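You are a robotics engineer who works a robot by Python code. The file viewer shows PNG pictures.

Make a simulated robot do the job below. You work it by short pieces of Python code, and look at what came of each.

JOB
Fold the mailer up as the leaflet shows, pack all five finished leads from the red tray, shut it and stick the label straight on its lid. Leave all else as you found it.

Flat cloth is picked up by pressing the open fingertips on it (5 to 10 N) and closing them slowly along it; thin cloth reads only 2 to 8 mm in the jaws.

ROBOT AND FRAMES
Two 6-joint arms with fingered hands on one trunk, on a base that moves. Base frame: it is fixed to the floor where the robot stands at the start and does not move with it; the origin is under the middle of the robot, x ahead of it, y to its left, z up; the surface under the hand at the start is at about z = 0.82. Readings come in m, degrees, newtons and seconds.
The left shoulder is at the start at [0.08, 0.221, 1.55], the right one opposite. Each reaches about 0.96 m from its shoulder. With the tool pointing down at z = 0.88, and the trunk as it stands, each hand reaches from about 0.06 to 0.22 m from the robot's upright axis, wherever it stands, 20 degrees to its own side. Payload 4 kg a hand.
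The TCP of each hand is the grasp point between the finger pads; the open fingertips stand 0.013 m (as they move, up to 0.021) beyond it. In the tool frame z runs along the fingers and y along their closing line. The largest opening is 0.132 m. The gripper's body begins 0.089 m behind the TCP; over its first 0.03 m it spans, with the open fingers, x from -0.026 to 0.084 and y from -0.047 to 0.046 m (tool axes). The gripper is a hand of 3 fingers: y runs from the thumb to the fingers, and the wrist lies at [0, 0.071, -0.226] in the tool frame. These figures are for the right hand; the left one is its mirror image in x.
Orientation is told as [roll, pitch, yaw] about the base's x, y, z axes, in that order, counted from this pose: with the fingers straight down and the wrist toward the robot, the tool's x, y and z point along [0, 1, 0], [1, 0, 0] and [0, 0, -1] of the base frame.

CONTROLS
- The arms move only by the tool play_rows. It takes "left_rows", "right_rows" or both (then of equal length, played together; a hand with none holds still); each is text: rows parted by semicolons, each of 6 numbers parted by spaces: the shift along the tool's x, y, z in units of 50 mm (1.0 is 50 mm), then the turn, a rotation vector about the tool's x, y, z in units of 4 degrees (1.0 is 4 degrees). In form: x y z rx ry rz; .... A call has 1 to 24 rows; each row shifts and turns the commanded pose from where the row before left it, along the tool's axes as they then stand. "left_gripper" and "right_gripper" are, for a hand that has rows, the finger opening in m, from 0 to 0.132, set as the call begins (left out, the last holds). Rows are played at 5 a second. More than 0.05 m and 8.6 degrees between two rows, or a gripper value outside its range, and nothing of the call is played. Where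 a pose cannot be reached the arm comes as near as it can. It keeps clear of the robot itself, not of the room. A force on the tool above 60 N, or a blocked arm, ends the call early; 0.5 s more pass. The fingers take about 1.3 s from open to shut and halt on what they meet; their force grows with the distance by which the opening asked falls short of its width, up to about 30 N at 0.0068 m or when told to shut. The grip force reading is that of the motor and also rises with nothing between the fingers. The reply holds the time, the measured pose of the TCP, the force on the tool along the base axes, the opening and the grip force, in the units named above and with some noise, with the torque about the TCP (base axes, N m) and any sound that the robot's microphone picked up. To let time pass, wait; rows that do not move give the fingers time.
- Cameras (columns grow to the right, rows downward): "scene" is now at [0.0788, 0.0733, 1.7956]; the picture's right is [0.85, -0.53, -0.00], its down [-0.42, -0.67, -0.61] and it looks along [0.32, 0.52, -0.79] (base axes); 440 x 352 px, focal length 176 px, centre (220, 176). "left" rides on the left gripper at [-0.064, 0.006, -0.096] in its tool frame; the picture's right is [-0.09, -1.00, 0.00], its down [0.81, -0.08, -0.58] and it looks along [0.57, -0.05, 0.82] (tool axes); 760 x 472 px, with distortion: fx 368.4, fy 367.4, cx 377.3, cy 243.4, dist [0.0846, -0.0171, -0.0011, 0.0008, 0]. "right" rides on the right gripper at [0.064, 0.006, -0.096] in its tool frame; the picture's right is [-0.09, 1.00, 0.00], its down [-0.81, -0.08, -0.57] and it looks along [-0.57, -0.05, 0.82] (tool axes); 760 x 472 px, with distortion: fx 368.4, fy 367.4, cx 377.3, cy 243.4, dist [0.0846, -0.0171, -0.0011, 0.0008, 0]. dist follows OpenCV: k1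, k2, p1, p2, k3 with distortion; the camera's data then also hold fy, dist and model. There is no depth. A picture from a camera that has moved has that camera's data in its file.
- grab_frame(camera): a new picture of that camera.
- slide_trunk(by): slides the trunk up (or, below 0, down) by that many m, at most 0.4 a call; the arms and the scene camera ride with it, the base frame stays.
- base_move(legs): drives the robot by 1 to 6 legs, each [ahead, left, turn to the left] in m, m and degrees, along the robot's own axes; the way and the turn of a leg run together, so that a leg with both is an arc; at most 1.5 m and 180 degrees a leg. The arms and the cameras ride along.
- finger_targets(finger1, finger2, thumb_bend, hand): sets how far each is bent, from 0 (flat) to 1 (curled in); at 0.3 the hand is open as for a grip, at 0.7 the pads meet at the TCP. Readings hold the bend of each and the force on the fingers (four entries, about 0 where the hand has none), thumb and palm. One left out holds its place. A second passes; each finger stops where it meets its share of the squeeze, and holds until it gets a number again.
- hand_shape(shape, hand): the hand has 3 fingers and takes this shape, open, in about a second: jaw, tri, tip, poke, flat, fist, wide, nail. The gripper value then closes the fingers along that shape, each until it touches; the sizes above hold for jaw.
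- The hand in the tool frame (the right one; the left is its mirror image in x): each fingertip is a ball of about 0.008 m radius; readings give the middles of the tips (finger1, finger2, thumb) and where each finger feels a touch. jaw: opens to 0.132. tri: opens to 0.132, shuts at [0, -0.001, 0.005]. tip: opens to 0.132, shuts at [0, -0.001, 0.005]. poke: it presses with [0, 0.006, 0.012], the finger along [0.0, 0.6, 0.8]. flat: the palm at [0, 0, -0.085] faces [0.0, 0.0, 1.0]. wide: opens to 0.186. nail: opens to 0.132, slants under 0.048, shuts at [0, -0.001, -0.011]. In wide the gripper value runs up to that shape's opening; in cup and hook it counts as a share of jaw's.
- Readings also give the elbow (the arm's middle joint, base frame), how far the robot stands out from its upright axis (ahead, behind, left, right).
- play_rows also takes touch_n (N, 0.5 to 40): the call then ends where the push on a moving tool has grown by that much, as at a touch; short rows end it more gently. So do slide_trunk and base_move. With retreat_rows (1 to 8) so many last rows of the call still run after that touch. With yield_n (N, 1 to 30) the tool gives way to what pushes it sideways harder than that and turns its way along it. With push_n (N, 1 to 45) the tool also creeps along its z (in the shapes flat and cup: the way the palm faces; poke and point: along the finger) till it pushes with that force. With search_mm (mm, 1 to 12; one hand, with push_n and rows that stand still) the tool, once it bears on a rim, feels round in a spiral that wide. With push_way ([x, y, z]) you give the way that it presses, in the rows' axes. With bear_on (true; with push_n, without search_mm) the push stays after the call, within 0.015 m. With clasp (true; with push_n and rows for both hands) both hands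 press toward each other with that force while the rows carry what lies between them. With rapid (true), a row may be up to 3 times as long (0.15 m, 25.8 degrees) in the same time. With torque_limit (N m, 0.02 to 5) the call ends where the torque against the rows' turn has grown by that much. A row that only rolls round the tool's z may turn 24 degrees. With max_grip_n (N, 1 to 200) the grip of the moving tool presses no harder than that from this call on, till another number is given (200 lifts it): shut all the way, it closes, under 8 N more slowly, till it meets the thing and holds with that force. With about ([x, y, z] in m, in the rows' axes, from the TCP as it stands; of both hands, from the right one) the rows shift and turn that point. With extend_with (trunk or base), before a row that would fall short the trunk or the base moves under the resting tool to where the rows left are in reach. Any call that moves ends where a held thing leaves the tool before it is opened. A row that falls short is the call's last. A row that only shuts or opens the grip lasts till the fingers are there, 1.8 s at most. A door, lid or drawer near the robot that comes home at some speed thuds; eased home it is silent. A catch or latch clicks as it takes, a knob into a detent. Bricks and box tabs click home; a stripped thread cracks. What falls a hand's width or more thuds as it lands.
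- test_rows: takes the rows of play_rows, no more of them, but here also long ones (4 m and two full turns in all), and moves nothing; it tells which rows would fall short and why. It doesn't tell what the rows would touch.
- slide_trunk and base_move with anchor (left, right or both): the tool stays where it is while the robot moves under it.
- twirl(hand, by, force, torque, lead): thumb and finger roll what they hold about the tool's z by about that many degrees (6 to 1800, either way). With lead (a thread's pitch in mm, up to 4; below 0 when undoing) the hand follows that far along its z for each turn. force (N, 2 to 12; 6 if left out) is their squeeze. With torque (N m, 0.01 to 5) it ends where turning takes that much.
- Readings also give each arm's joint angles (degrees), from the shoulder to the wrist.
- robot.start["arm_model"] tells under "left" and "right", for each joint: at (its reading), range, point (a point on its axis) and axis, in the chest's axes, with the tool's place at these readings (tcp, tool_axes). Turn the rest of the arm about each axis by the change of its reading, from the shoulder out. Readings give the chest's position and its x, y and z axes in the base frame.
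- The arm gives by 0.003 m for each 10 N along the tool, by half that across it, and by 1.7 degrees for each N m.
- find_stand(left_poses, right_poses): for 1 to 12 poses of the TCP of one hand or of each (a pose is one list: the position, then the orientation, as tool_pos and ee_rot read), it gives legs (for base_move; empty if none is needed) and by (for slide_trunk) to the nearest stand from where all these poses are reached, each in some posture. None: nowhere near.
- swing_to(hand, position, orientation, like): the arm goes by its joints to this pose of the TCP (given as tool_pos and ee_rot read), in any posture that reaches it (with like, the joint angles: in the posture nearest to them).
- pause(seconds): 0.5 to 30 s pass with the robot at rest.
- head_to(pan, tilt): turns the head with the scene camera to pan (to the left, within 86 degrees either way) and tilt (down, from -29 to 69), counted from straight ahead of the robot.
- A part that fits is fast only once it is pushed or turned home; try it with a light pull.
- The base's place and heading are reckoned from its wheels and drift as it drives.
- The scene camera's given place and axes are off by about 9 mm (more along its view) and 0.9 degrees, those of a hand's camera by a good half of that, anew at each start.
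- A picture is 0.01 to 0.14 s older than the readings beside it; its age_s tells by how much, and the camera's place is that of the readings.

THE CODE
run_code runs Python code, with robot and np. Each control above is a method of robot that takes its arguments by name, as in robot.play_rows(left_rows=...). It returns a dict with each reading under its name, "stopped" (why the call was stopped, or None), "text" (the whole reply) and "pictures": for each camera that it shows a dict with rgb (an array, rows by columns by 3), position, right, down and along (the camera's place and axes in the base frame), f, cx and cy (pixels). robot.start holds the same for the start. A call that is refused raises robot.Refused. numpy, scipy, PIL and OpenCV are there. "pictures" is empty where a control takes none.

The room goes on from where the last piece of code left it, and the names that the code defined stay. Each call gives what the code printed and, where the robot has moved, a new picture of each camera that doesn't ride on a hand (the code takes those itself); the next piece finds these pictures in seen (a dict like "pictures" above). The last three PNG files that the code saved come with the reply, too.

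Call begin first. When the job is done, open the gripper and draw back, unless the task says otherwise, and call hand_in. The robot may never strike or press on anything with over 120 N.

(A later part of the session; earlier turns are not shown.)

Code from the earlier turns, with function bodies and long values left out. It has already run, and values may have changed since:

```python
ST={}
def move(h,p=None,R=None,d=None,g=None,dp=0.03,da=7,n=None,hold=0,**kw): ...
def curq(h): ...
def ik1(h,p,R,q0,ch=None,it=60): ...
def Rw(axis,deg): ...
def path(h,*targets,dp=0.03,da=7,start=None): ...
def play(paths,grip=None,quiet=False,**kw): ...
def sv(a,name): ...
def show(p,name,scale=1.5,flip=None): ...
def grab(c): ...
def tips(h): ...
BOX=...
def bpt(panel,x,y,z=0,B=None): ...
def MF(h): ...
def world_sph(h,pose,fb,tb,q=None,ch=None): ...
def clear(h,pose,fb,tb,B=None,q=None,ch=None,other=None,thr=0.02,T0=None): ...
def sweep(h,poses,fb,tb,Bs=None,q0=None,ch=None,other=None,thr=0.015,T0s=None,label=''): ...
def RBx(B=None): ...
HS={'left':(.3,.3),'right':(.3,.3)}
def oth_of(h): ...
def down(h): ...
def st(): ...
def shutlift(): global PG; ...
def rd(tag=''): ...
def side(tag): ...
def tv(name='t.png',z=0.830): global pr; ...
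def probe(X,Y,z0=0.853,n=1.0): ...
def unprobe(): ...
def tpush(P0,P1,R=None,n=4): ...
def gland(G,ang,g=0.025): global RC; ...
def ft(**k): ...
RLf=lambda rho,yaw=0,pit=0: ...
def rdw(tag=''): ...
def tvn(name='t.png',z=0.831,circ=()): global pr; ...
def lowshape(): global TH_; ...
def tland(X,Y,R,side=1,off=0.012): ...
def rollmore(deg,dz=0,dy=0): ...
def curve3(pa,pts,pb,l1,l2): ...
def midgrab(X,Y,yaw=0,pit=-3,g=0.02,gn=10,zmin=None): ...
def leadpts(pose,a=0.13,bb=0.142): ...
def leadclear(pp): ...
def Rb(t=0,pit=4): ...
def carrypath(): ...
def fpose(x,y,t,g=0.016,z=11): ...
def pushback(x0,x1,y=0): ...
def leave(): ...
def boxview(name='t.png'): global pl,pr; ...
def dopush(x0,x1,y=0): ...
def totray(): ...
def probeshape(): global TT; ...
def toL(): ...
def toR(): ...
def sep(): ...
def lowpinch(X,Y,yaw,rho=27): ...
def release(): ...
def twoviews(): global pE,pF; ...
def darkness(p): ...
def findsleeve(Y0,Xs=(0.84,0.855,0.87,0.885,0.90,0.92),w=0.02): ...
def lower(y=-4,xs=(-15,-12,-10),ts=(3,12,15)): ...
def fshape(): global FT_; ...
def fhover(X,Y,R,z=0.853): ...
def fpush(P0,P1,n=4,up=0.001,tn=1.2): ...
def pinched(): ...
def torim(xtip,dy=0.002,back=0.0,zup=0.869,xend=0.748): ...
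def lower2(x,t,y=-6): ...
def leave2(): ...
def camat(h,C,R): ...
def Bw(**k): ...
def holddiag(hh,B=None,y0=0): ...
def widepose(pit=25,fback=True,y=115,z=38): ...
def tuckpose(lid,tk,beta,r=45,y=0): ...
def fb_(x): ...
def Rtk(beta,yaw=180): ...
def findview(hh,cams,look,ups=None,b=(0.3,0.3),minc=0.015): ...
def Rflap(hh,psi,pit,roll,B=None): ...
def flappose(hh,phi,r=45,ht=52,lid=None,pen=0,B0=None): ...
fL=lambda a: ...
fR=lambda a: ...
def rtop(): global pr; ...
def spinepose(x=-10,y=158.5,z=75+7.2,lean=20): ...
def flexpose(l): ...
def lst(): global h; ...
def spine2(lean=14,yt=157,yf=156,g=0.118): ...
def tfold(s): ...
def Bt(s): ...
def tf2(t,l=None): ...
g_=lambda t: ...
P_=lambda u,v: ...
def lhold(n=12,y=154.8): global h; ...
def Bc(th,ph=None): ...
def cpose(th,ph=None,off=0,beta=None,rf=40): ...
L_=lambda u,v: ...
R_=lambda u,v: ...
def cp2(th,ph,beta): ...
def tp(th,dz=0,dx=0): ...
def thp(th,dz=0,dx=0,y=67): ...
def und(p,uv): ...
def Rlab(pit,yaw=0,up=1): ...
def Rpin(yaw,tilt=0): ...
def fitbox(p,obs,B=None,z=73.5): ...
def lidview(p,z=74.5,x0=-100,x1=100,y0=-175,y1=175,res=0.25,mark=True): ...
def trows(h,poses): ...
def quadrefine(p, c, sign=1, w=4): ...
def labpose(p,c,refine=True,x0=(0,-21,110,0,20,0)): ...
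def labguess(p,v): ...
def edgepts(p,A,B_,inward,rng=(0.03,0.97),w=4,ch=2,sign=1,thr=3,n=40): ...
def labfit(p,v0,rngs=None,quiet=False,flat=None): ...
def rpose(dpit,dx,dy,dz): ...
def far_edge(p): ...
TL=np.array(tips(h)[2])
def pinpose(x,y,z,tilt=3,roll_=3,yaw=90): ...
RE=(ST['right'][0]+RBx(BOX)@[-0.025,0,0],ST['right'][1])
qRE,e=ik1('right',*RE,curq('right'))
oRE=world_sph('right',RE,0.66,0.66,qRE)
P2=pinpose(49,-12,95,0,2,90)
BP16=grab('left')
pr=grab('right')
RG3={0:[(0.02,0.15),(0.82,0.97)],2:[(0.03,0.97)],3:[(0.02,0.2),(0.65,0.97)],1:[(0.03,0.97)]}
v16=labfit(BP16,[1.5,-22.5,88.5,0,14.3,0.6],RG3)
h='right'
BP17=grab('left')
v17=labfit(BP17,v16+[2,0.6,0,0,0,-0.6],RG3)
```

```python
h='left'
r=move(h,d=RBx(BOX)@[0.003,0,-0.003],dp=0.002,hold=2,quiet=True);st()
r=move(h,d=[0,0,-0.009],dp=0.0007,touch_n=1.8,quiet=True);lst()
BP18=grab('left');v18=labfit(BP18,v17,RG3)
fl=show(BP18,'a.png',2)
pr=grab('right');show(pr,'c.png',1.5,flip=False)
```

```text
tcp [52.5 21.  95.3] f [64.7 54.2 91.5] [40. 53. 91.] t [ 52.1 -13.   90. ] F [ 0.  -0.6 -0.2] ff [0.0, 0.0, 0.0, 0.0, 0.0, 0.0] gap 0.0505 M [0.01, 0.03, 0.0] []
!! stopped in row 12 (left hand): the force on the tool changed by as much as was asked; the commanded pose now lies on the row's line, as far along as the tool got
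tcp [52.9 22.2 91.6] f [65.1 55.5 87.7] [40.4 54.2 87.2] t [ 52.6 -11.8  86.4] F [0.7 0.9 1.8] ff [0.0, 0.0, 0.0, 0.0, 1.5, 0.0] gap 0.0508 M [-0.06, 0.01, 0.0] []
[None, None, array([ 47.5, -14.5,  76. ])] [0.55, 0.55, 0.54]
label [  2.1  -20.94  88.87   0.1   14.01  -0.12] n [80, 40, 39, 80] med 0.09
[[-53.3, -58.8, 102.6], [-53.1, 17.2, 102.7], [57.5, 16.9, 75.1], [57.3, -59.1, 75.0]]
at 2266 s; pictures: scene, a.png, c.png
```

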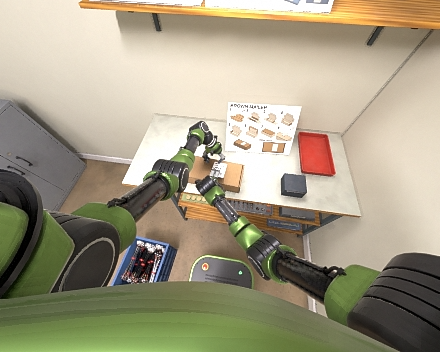

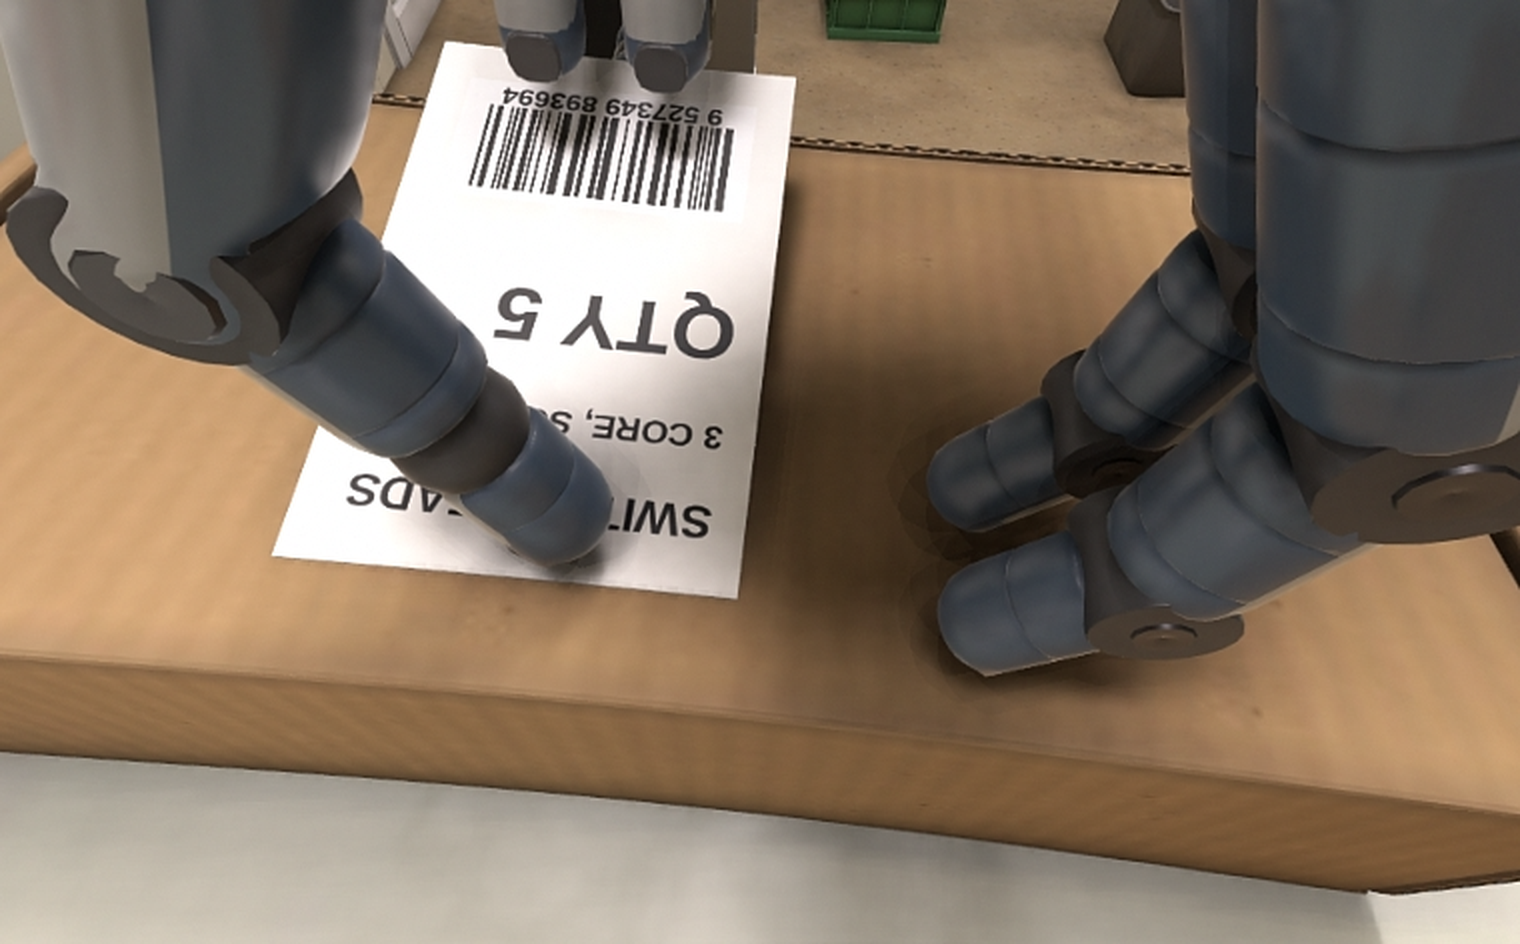

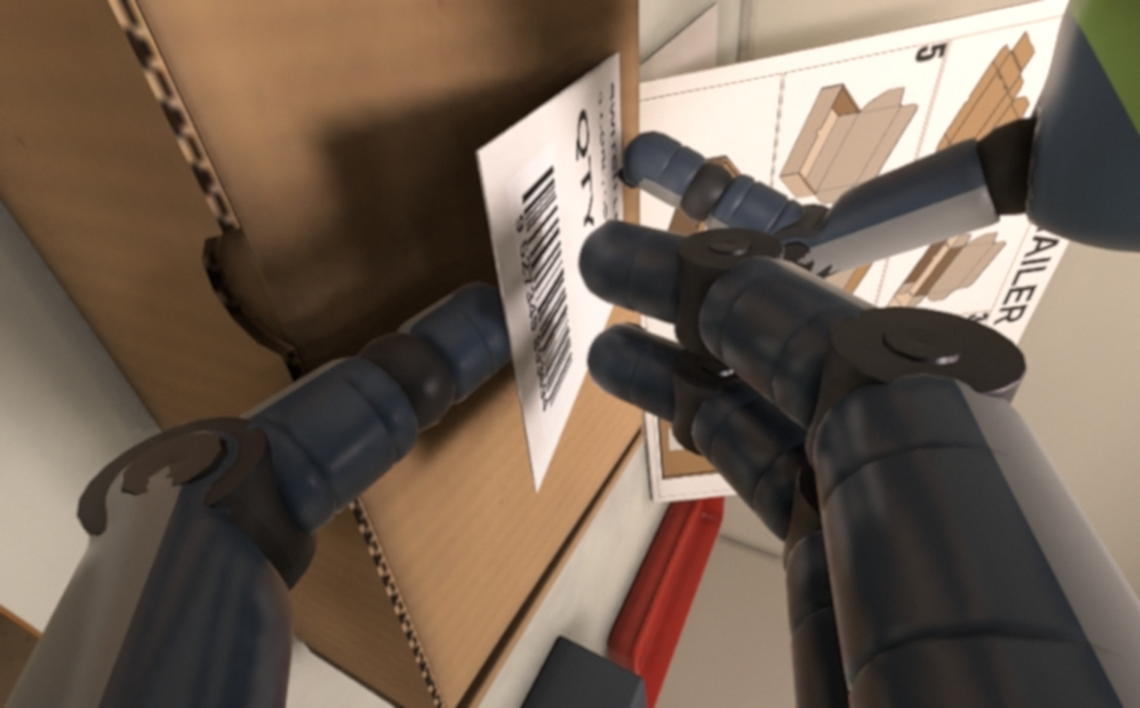

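```python
h='left'
r=move(h,d=[0,0,-0.0006],hold=2,quiet=True);lst()
h='right'
r=move(h,d=RBx(BOX)@[-0.005,0,0],dp=0.001,hold=2,quiet=True);st();lst()
BP19=grab('left');v19=labfit(BP19,v18,RG3)
pr=grab('right');show(pr,'c.png',1.5,flip=False)
```

```text
tcp [53.6 22.2 92.2] f [65.9 55.4 88.2] [41.2 54.2 87.7] t [ 53.4 -11.7  86.5] F [-0.5  0.3  4.2] ff [0.0, 0.1, 0.0, 0.0, 3.9, 0.1] gap 0.0487 M [-0.14, 0.01, -0.01] []
[None, None, array([ 48.1, -14.7,  76.1])] [0.55, 0.55, 0.56]
tcp [-50.3 -17.  105.1] f [-38.5  -4.9 115.3] [-38.  -29.8 114. ] t [-54.7 -16.6  88.6] F [-0.7  0.2 -0.7] ff [0.0, 0.1, 0.1, 0.0, 0.2, 0.0] gap 0.0111 M [0.03, 0.03, 0.0] []
tcp [53.  23.1 90.8] f [65.2 56.3 86.9] [40.5 55.  86.4] t [ 53.3 -11.1  86.4] F [0.8 0.9 2.6] ff [0.0, 0.0, 0.1, 0.1, 2.7, 0.0] gap 0.051 M [-0.11, 0.02, 0.02] []
[None, None, array([ 48. , -13.5,  76. ])] [0.55, 0.55, 0.54]
label [  1.87 -21.58  86.81  -0.05  12.8   -0.15] n [80, 40, 37, 80] med 0.09
[[-53.8, -59.4, 99.5], [-53.6, 16.6, 99.4], [57.5, 16.3, 74.2], [57.4, -59.7, 74.2]]
at 2269 s; pictures: scene, c.png
```

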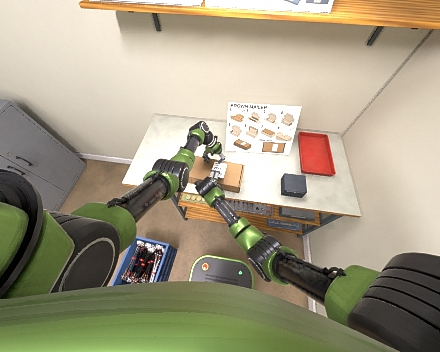

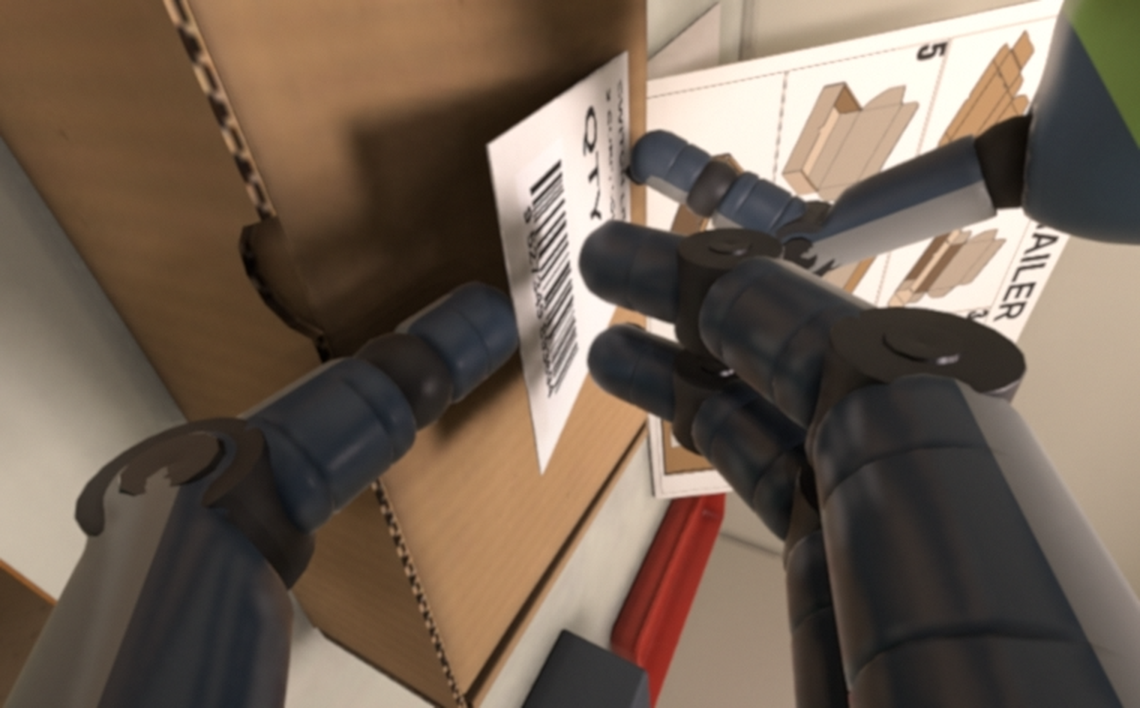

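```python
h='left'
r=move(h,hold=4,push_n=3,bear_on=True,push_way=down(h),quiet=True);lst()
h='right'
r=move(h,d=RBx(BOX)@[-0.006,0,0],dp=0.0006,hold=3,quiet=True);st();lst()
BP20=grab('left');v20=labfit(BP20,v19+[0,0,-1.5,0,-1.5,0],RG3)
pr=grab('right');show(pr,'c.png',1.5,flip=False)
```

```text
tcp [52.3 20.7 91.3] f [64.5 53.9 87.3] [39.8 52.7 86.8] t [ 52.4 -12.5  85.7] F [0.8 0.9 4.8] ff [0.0, 0.1, 0.0, 0.0, 3.6, 0.0] gap 0.0488 M [-0.13, -0.01, 0.02] []
[None, None, array([ 47.4, -16.2,  75.4])] [0.55, 0.55, 0.56]
tcp [-57.4 -18.3 105.9] f [-45.6  -6.2 116.1] [-45.1 -31.  114.8] t [-61.1 -18.2  91.3] F [-0.9 -0.1 -0.3] ff [0.1, 0.0, 0.0, 0.1, 0.6, 0.0] gap 0.0119 M [0.01, 0.02, -0.01] []
tcp [51.5 21.5 90.9] f [63.7 54.7 86.9] [39.  53.5 86.4] t [ 51.6 -11.7  85.3] F [ 0.3 -0.8  4.2] ff [0.0, 0.0, 0.0, 0.0, 3.4, 0.0] gap 0.0492 M [-0.11, -0.05, 0.02] []
[None, None, array([ 46.9, -14.9,  75.5])] [0.55, 0.55, 0.56]
label [  1.94 -21.68  86.24   0.2   10.6   -0.12] n [80, 40, 36, 80] med 0.11
[[-54.2, -59.6, 96.6], [-54.0, 16.4, 96.9], [58.1, 16.2, 75.9], [57.9, -59.8, 75.6]]
at 2274 s; pictures: scene, c.png
```

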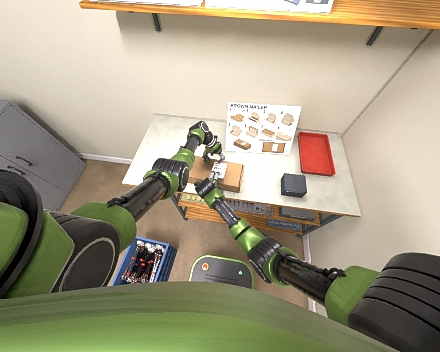

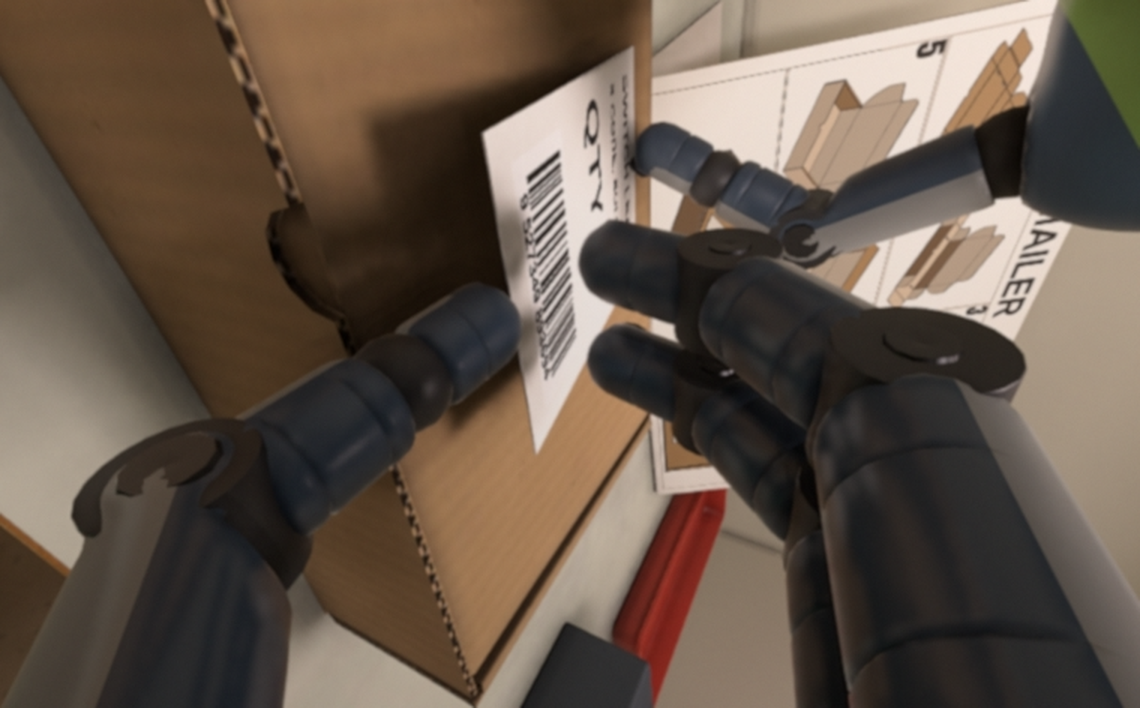

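```python
h='right'
r=move(h,d=RBx(BOX)@[-0.006,0,-0.001],dp=0.0005,hold=3,quiet=True);st();lst()
BP21=grab('left');fl=show(BP21,'a.png',2)
pr=grab('right');show(pr,'c.png',1.5,flip=False)
```

```text
tcp [-62.5 -19.3 105.4] f [-50.7  -7.2 115.6] [-50.2 -32.1 114.3] t [-66.2 -19.2  90.8] F [-0.2  0.4 -0.4] ff [0.0, 0.0, 0.0, 0.0, 0.0, 0.0] gap 0.0115 M [-0.01, -0.05, -0.02] []
tcp [51.8 20.4 88.5] f [64.  53.6 84.6] [39.3 52.4 84. ] t [ 51.3 -13.3  83.6] F [0.8 0.1 4.4] ff [0.1, 0.0, 0.1, 0.1, 3.9, 0.1] gap 0.0502 M [-0.12, -0.03, -0.02] []
[None, None, array([ 53.2, -16. ,  73.9])] [0.55, 0.55, 0.55]
at 2278 s; pictures: scene, a.png, c.png
```

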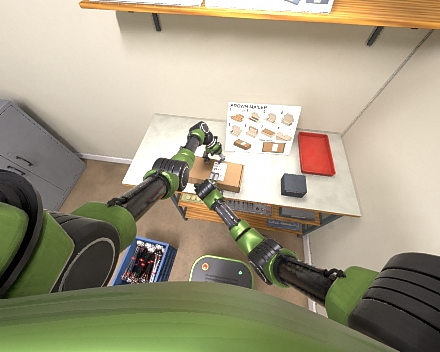

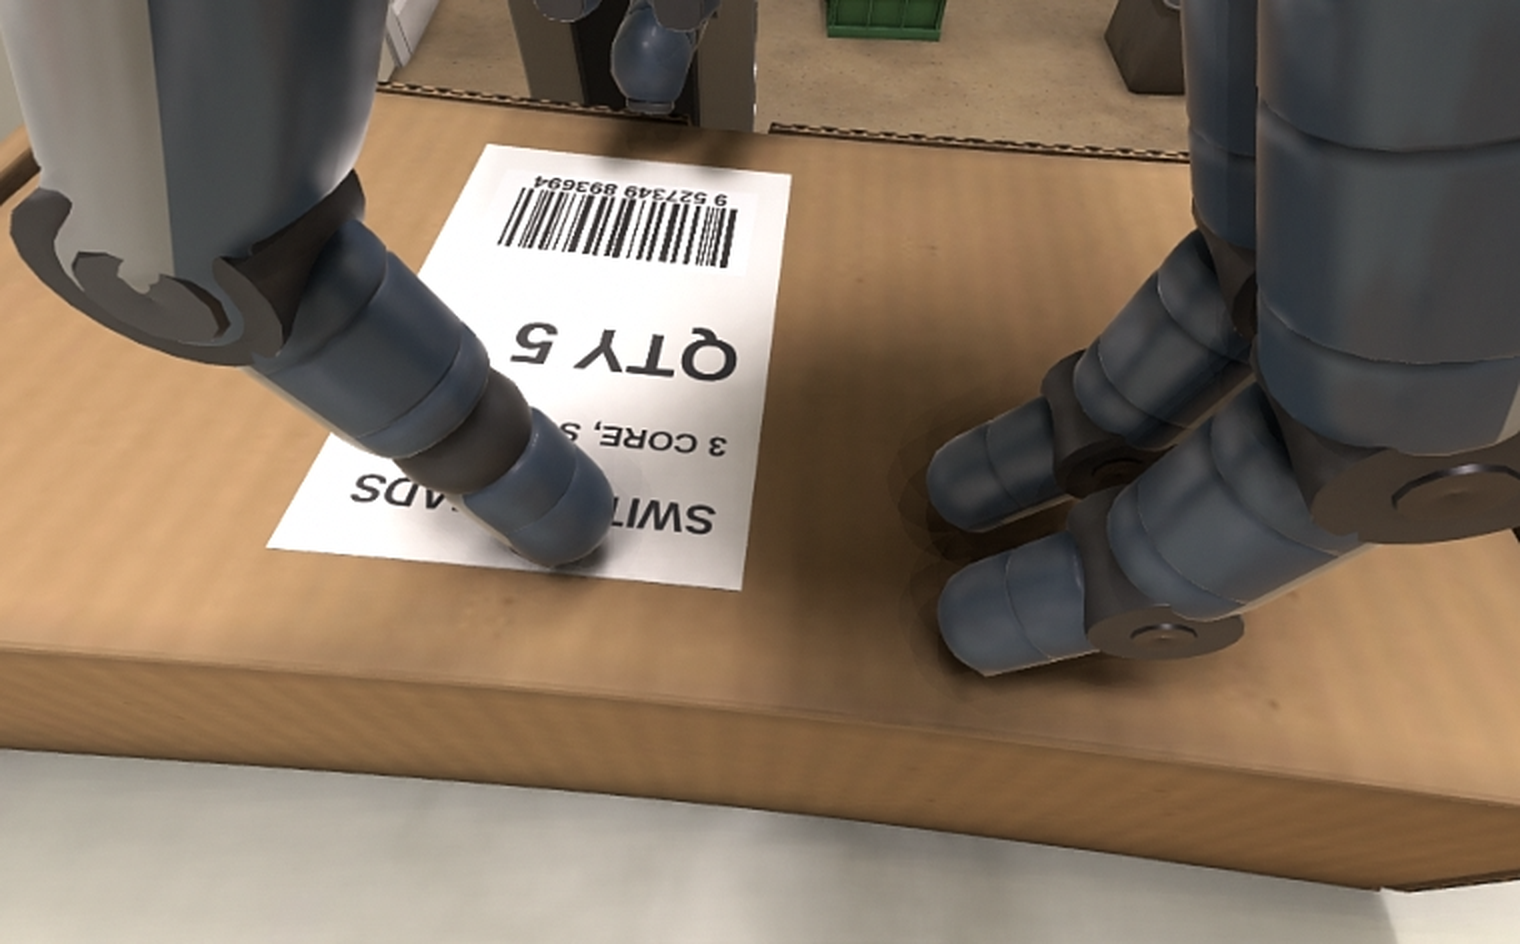

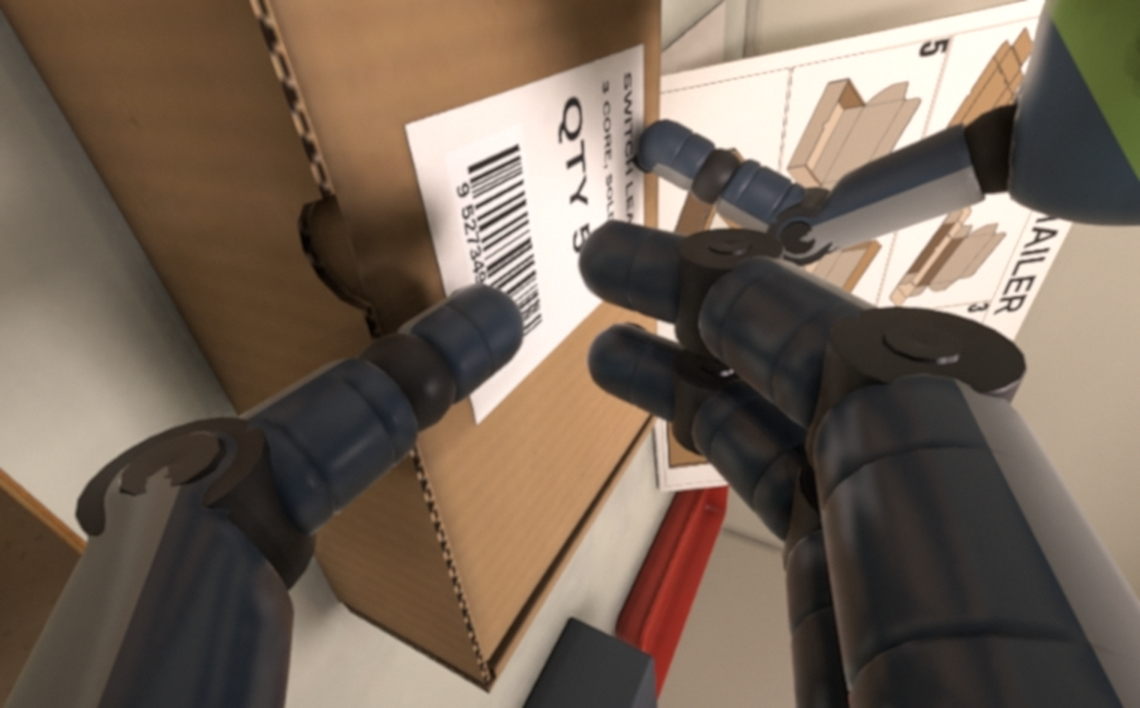

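```python
RG4={0:[(0.03,0.97)],2:[(0.03,0.4),(0.75,0.97)],3:[(0.02,0.15),(0.65,0.97)],1:[(0.03,0.97)]}
v21=labfit(BP21,[0.5,-21.5,74.5,0,0,-0.1],RG4)
h='right'
A1=(ST[h][0]+[-0.005,-0.03,0.012],ST[h][1]);A2=(ST[h][0]+[0.0,-0.10,0.04],ST[h][1]);A3=(np.array([0.60,0.06,1.02]),Rlab(30,-2))
pp=path(h,A1,A2,A3,dp=0.015)
sweep(h,pp,0.66,0.66,BOX,other=oth_of(h),thr=0.03);trows(h,[A1,A2,A3])
```

```text
label [  1.61 -21.56  73.24   0.12  -0.81  -0.15] n [40, 40, 74, 80] med 0.1
[[-55.5, -59.4, 72.4], [-55.3, 16.6, 72.5], [58.7, 16.3, 74.1], [58.5, -59.7, 74.0]]
 right q [-46, 12, 75, -16, -73, 52] -> [-6, -7, 111, -3, -85, 7] margin 30 minq2 -7 bad [] | t_tip/front 12@0, t_tip/tuck 13@0, t_tip/lid 13@0, t_mid/front 14@0, t_mid/tuck 16@0, t_mid/lid 16@0
every row is in reach
right fingertips at the last pose, as now bent (base frame): [[0.569, 0.238, 1.028], [0.575, 0.215, 1.028], [0.557, 0.223, 1.004]]
at 2278 s; pictures: scene
```

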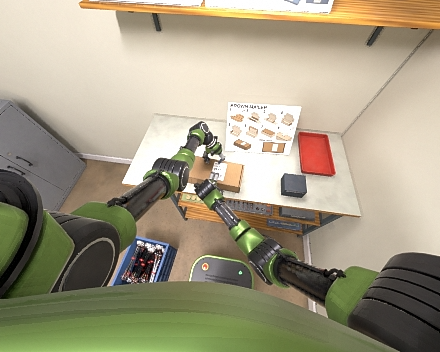

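```python
h='right'
r=play({h:pp})
h='left'
r=move(h,d=[0,0,0.012],dp=0.004,quiet=True);st()
r=move(h,g=0.03,hold=3,quiet=True);HS['left']=(0.61,0.61);print(tips(h))
def presspose(x,y,z,tilt=0,yaw=90,roll_=0): 
    return bpt('floor',x,y,z),RBx(BOX)@Rw([1,0,0],roll_)@RBx(BOX).T@Rpin(yaw,tilt)
PP=presspose(1,-21,100,-0.8)
sweep(h,[PP,presspose(1,-21,86,-0.8),presspose(38,-21,86,-0.8),presspose(-38,-21,86,-0.8)],0.61,0.61,None,other=oth_of(h),thr=0.03)
r=play({h:path(h,PP,dp=0.008)+[PP]*2},quiet=True);st()
BP22=grab('left');fl=show(BP22,'a.png',2)
```

```text
right p [0.6013 0.0625 1.0201] rpy [ -0.1 -60.2  -1.8] F [-0.5 -0.7  0.3] gap 0.0115 gf 0.1 ff [0.0, 0.1, 0.0, 0.1, 0.0, 0.0] q [-6.4, -7.0, 0.0, 111.7, -2.7, -84.5, 7.4]
tcp [51.2 20.9 99.1] f [63.5 54.1 95.4] [38.7 52.9 94.8] t [ 51.5 -12.3  93.2] F [ 0.6  0.3 -0.7] ff [0.1, 0.0, 0.0, 0.1, 0.0, 0.1] gap 0.05 M [-0.01, -0.01, 0.01] []
[[-0.0111  0.0228  0.0047]
 [ 0.0111  0.0223  0.0046]
 [ 0.0007 -0.0239  0.0045]]
 left q [-5, 29, 56, 40, -87, 89] -> [-5, 22, 66, 40, -88, 90] margin 27 minq2 22 bad [] | 
tcp [  0.8 -20.5 100.5] f [11.9  2.3 95.6] [-10.3   1.9  96.1] t [ -0.1 -44.4  96. ] F [-0.3  1.  -0.4] ff [0.0, 0.1, 0.0, 0.0, 0.1, 0.1] gap 0.0298 M [0.0, -0.03, 0.0] []
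at 2289 s; pictures: scene, a.png
```

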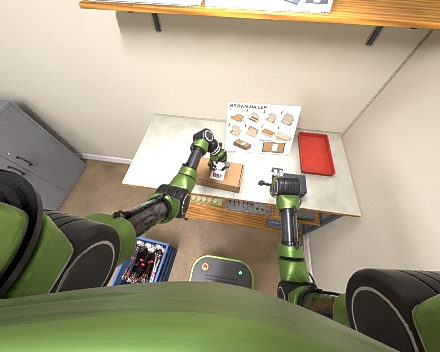

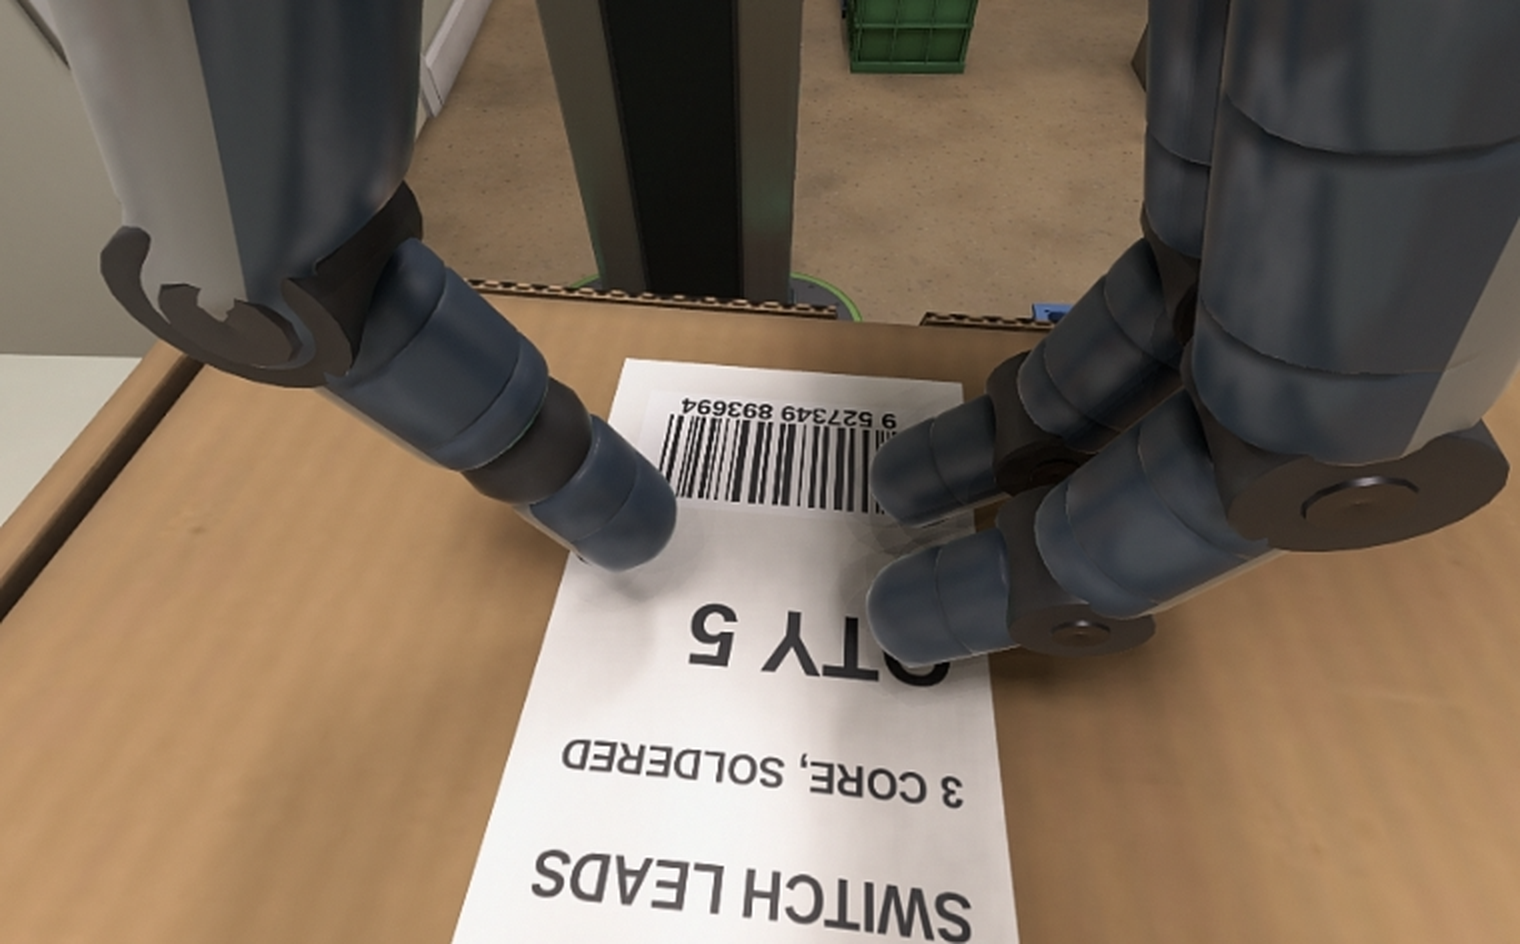

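```python
h='left'
def presslab(x,y=-21,n=12,hold=12):
    P=presspose(x,y,96,-0.8)
    r=play({h:path(h,P,dp=0.008)+[P]*1},quiet=True)
    r=move(h,d=[0,0,-0.014],dp=0.001,touch_n=2,quiet=True);st()
    r=move(h,hold=hold,push_n=n,push_way=down(h),quiet=True);lst();print('mean',MF('left'),[l for l in r['text'].split('\n') if 'sound' in l or 'heard' in l])
    pic=grab('left')
    r=move(h,d=[0,0,0.014],dp=0.003,quiet=True)
    return pic
pic=presslab(1,hold=16);show(pic,'a.png',1.5)
BP23=grab('left');sv(lidview(BP23,x0=-90,x1=60,y0=-170,y1=130,res=0.25),'b.png')
```

```text
!! stopped in row 12 (left hand): the force on the tool changed by as much as was asked; the commanded pose now lies on the row's line, as far along as the tool got
tcp [  2.  -20.3  86.9] f [13.   2.5 82.2] [-9.2  2.  82.5] t [  1.4 -44.2  82.3] F [-0.3  0.9  0.8] ff [0.0, 0.0, 0.1, 0.0, 0.3, 0.0] gap 0.0302 M [-0.03, 0.02, 0.0] []
tcp [  1.5 -21.8  85.5] f [12.4  1.1 80.9] [-9.8  0.4 81.1] t [  1.  -45.7  80.9] F [-4.2  1.5 11.1] ff [7.3, 0.0, 0.1, 0.0, 3.6, 0.0] gap 0.03 M [0.05, -0.05, 0.07] []
[array([17. ,  0.8, 71.9]), None, array([  6.9, -47.4,  71.4])] [0.61, 0.61, 0.61]
mean [-3.26  0.32 11.5 ] []
at 2298 s; pictures: scene, a.png, b.png
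```

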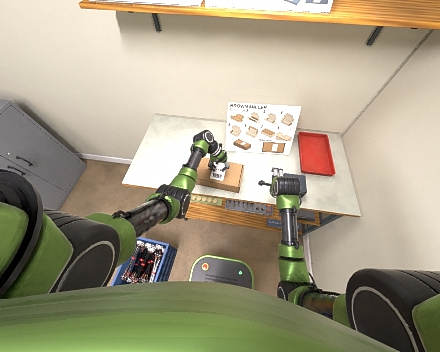

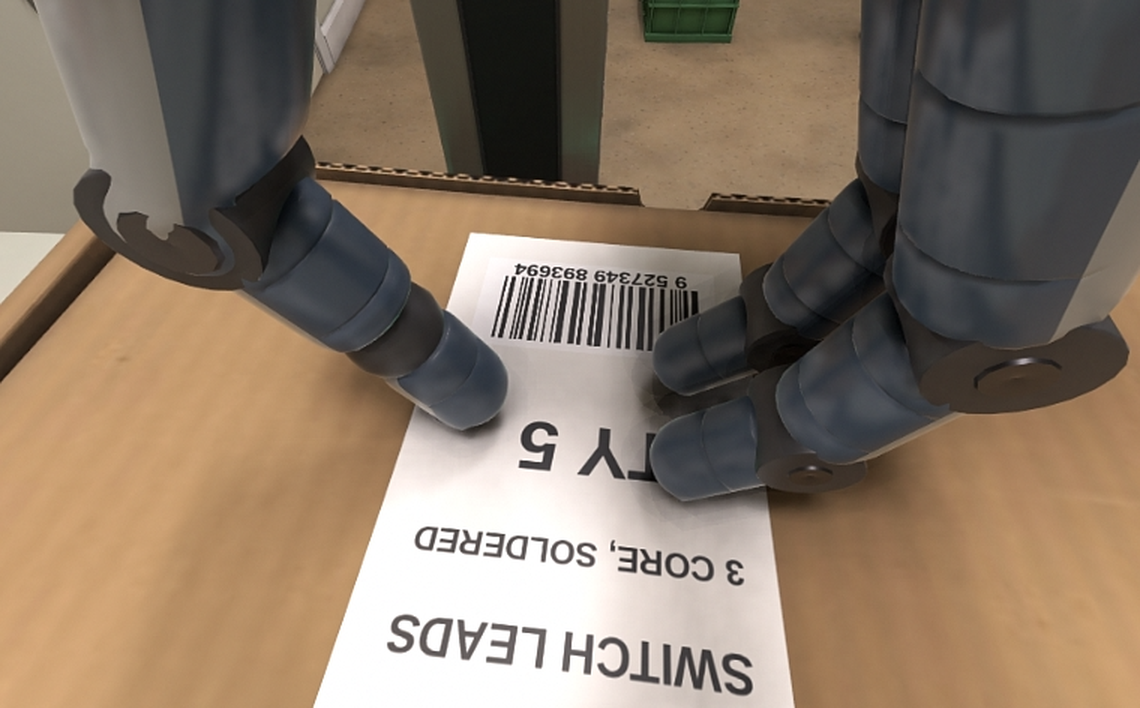

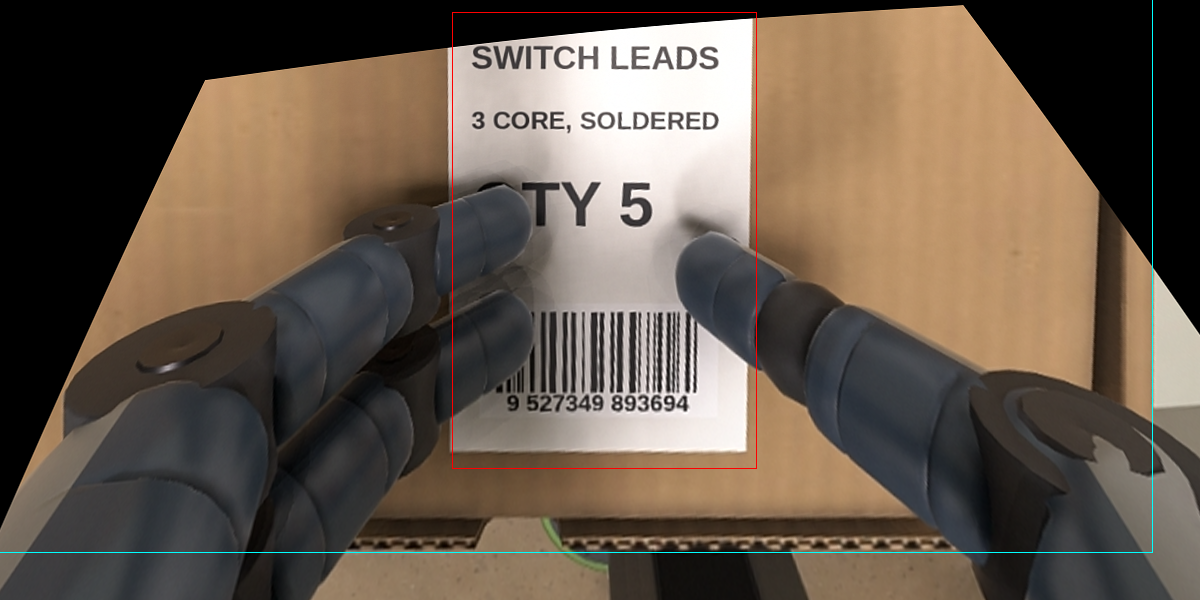

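```python
pic=presslab(36,hold=14);show(pic,'a.png',1.2)
pic=presslab(-34,hold=14,n=10);show(pic,'b.png',1.2)
P=presspose(45,-21,150,3)
r=play({h:path(h,(ST[h][0]+[0,0,0.02],ST[h][1]),P,dp=0.012)+[P]*3},quiet=True)
BP24=grab('left');show(BP24,'c.png',2)
```

```text
!! stopped in row 13 (left hand): the force on the tool changed by as much as was asked; the commanded pose now lies on the row's line, as far along as the tool got
tcp [ 38.9 -22.5  87.2] f [50.   0.3 82.2] [27.8 -0.2 82.7] t [ 38.1 -46.4  82.8] F [ 1.  -0.8  1. ] ff [1.1, 0.0, 0.0, 0.0, 0.0, 0.0] gap 0.0315 M [0.0, -0.03, -0.02] []
tcp [ 39.2 -22.7  86.7] f [50.2  0.1 81.8] [28.  -0.4 82.3] t [ 39.3 -47.9  83.7] F [-2.9  0.8 10. ] ff [8.1, 0.0, 0.1, 0.1, 3.0, 0.1] gap 0.0308 M [0.12, -0.06, 0.09] []
[array([55.5, -1. , 73. ]), None, array([ 44.4, -49.7,  71.5])] [0.61, 0.61, 0.61]
mean [-3.23  1.21 11.23] []
!! stopped in row 14 (left hand): the force on the tool changed by as much as was asked; the commanded pose now lies on the row's line, as far along as the tool got
tcp [-32.8 -22.6  85. ] f [-20.4   0.6  79.8] [-43.9  -0.2  80.6] t [-32.7 -47.1  80.4] F [ 0.8 -0.9 -0.7] ff [0.0, 0.0, 0.0, 0.1, 0.1, 0.0] gap 0.0311 M [0.03, -0.02, 0.01] []
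tcp [-33.7 -23.3  85.8] f [-21.9  -1.7  80.8] [-44.8  -1.   81.2] t [-34.  -48.1  81.7] F [-1.2 -0.5  9.2] ff [7.0, 0.0, 0.0, 0.1, 2.3, 0.0] gap 0.0295 M [0.08, -0.12, 0.0] []
[array([-17.5,  -2. ,  72.2]), None, array([-28.5, -49.8,  70.2])] [0.62, 0.61, 0.61]
mean [-1.41  0.99  9.65] []
at 2321 s; pictures: scene, a.png, b.png, c.png
```

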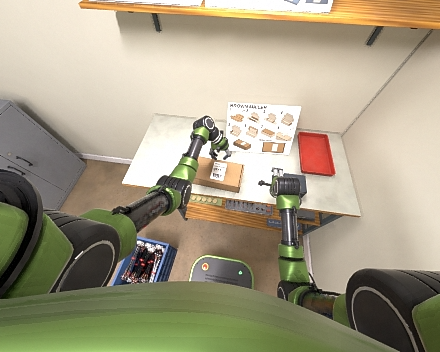

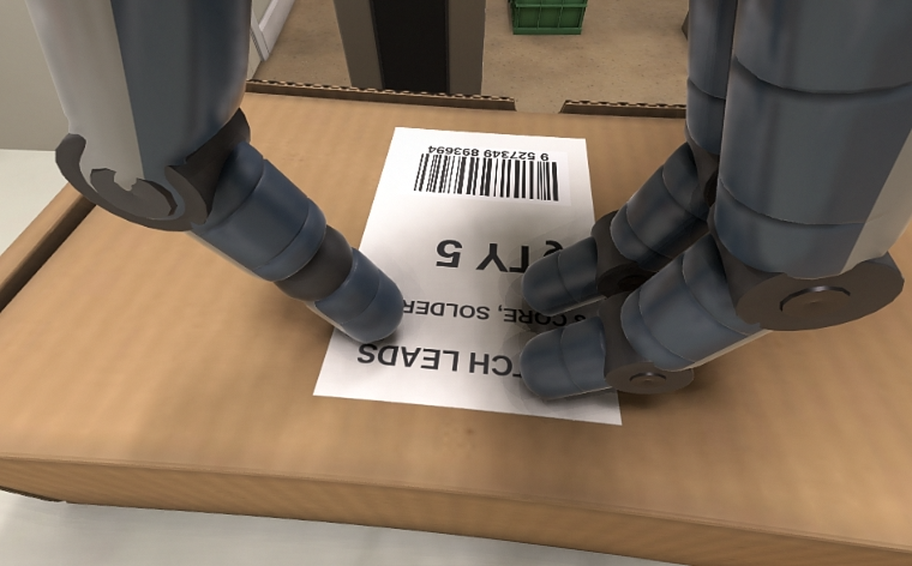

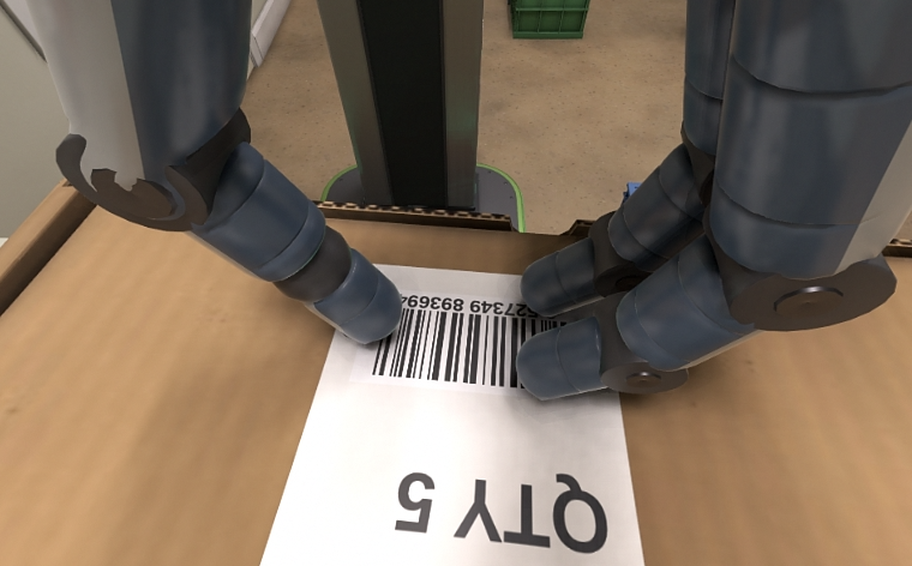

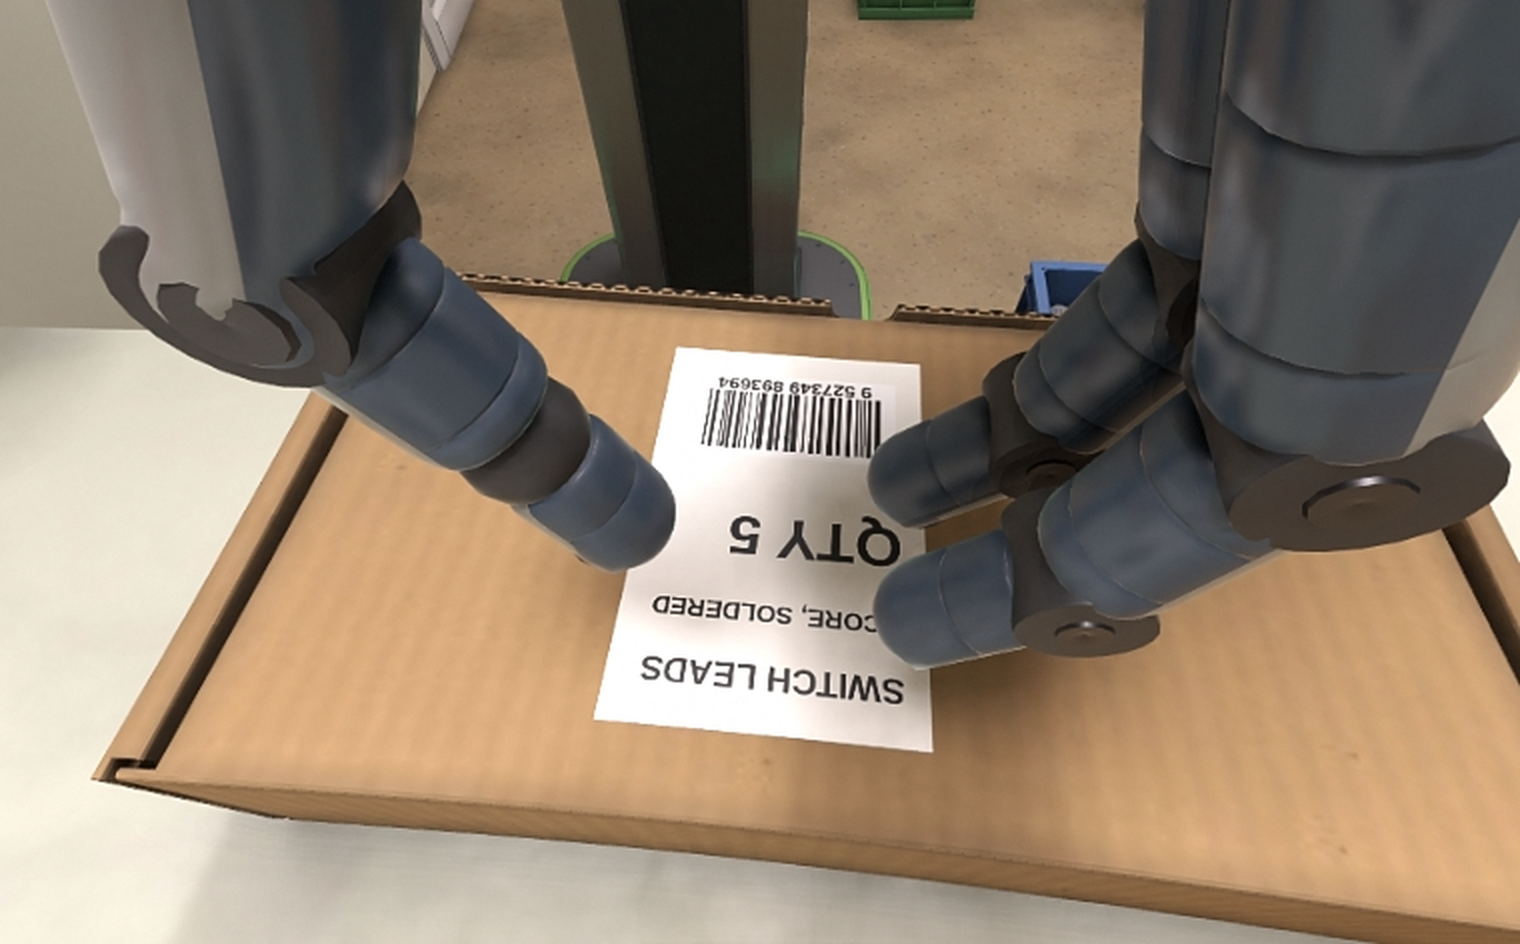

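```python
h='left'
P=(bpt('floor',55,-8,205),Rpin(90,6))
r=play({h:path(h,P,dp=0.015)+[P]*5},grip={h:0.132},quiet=True);HS['left']=(0.3,0.3)
BP25=grab('left');show(BP25,'a.png',2);sv(lidview(BP25),'b.png')
v25=labfit(BP25,[1.5,-21.5,72.5,0,-1.5,-0.1])
```

```text
label [  2.31 -20.07  73.67   0.06  -2.02  -0.17] n [40, 40, 40, 40] med 0.15
[[-54.8, -57.9, 71.6], [-54.5, 18.1, 71.7], [59.4, 17.8, 75.7], [59.2, -58.2, 75.6]]
at 2323 s; pictures: scene, a.png, b.png
```

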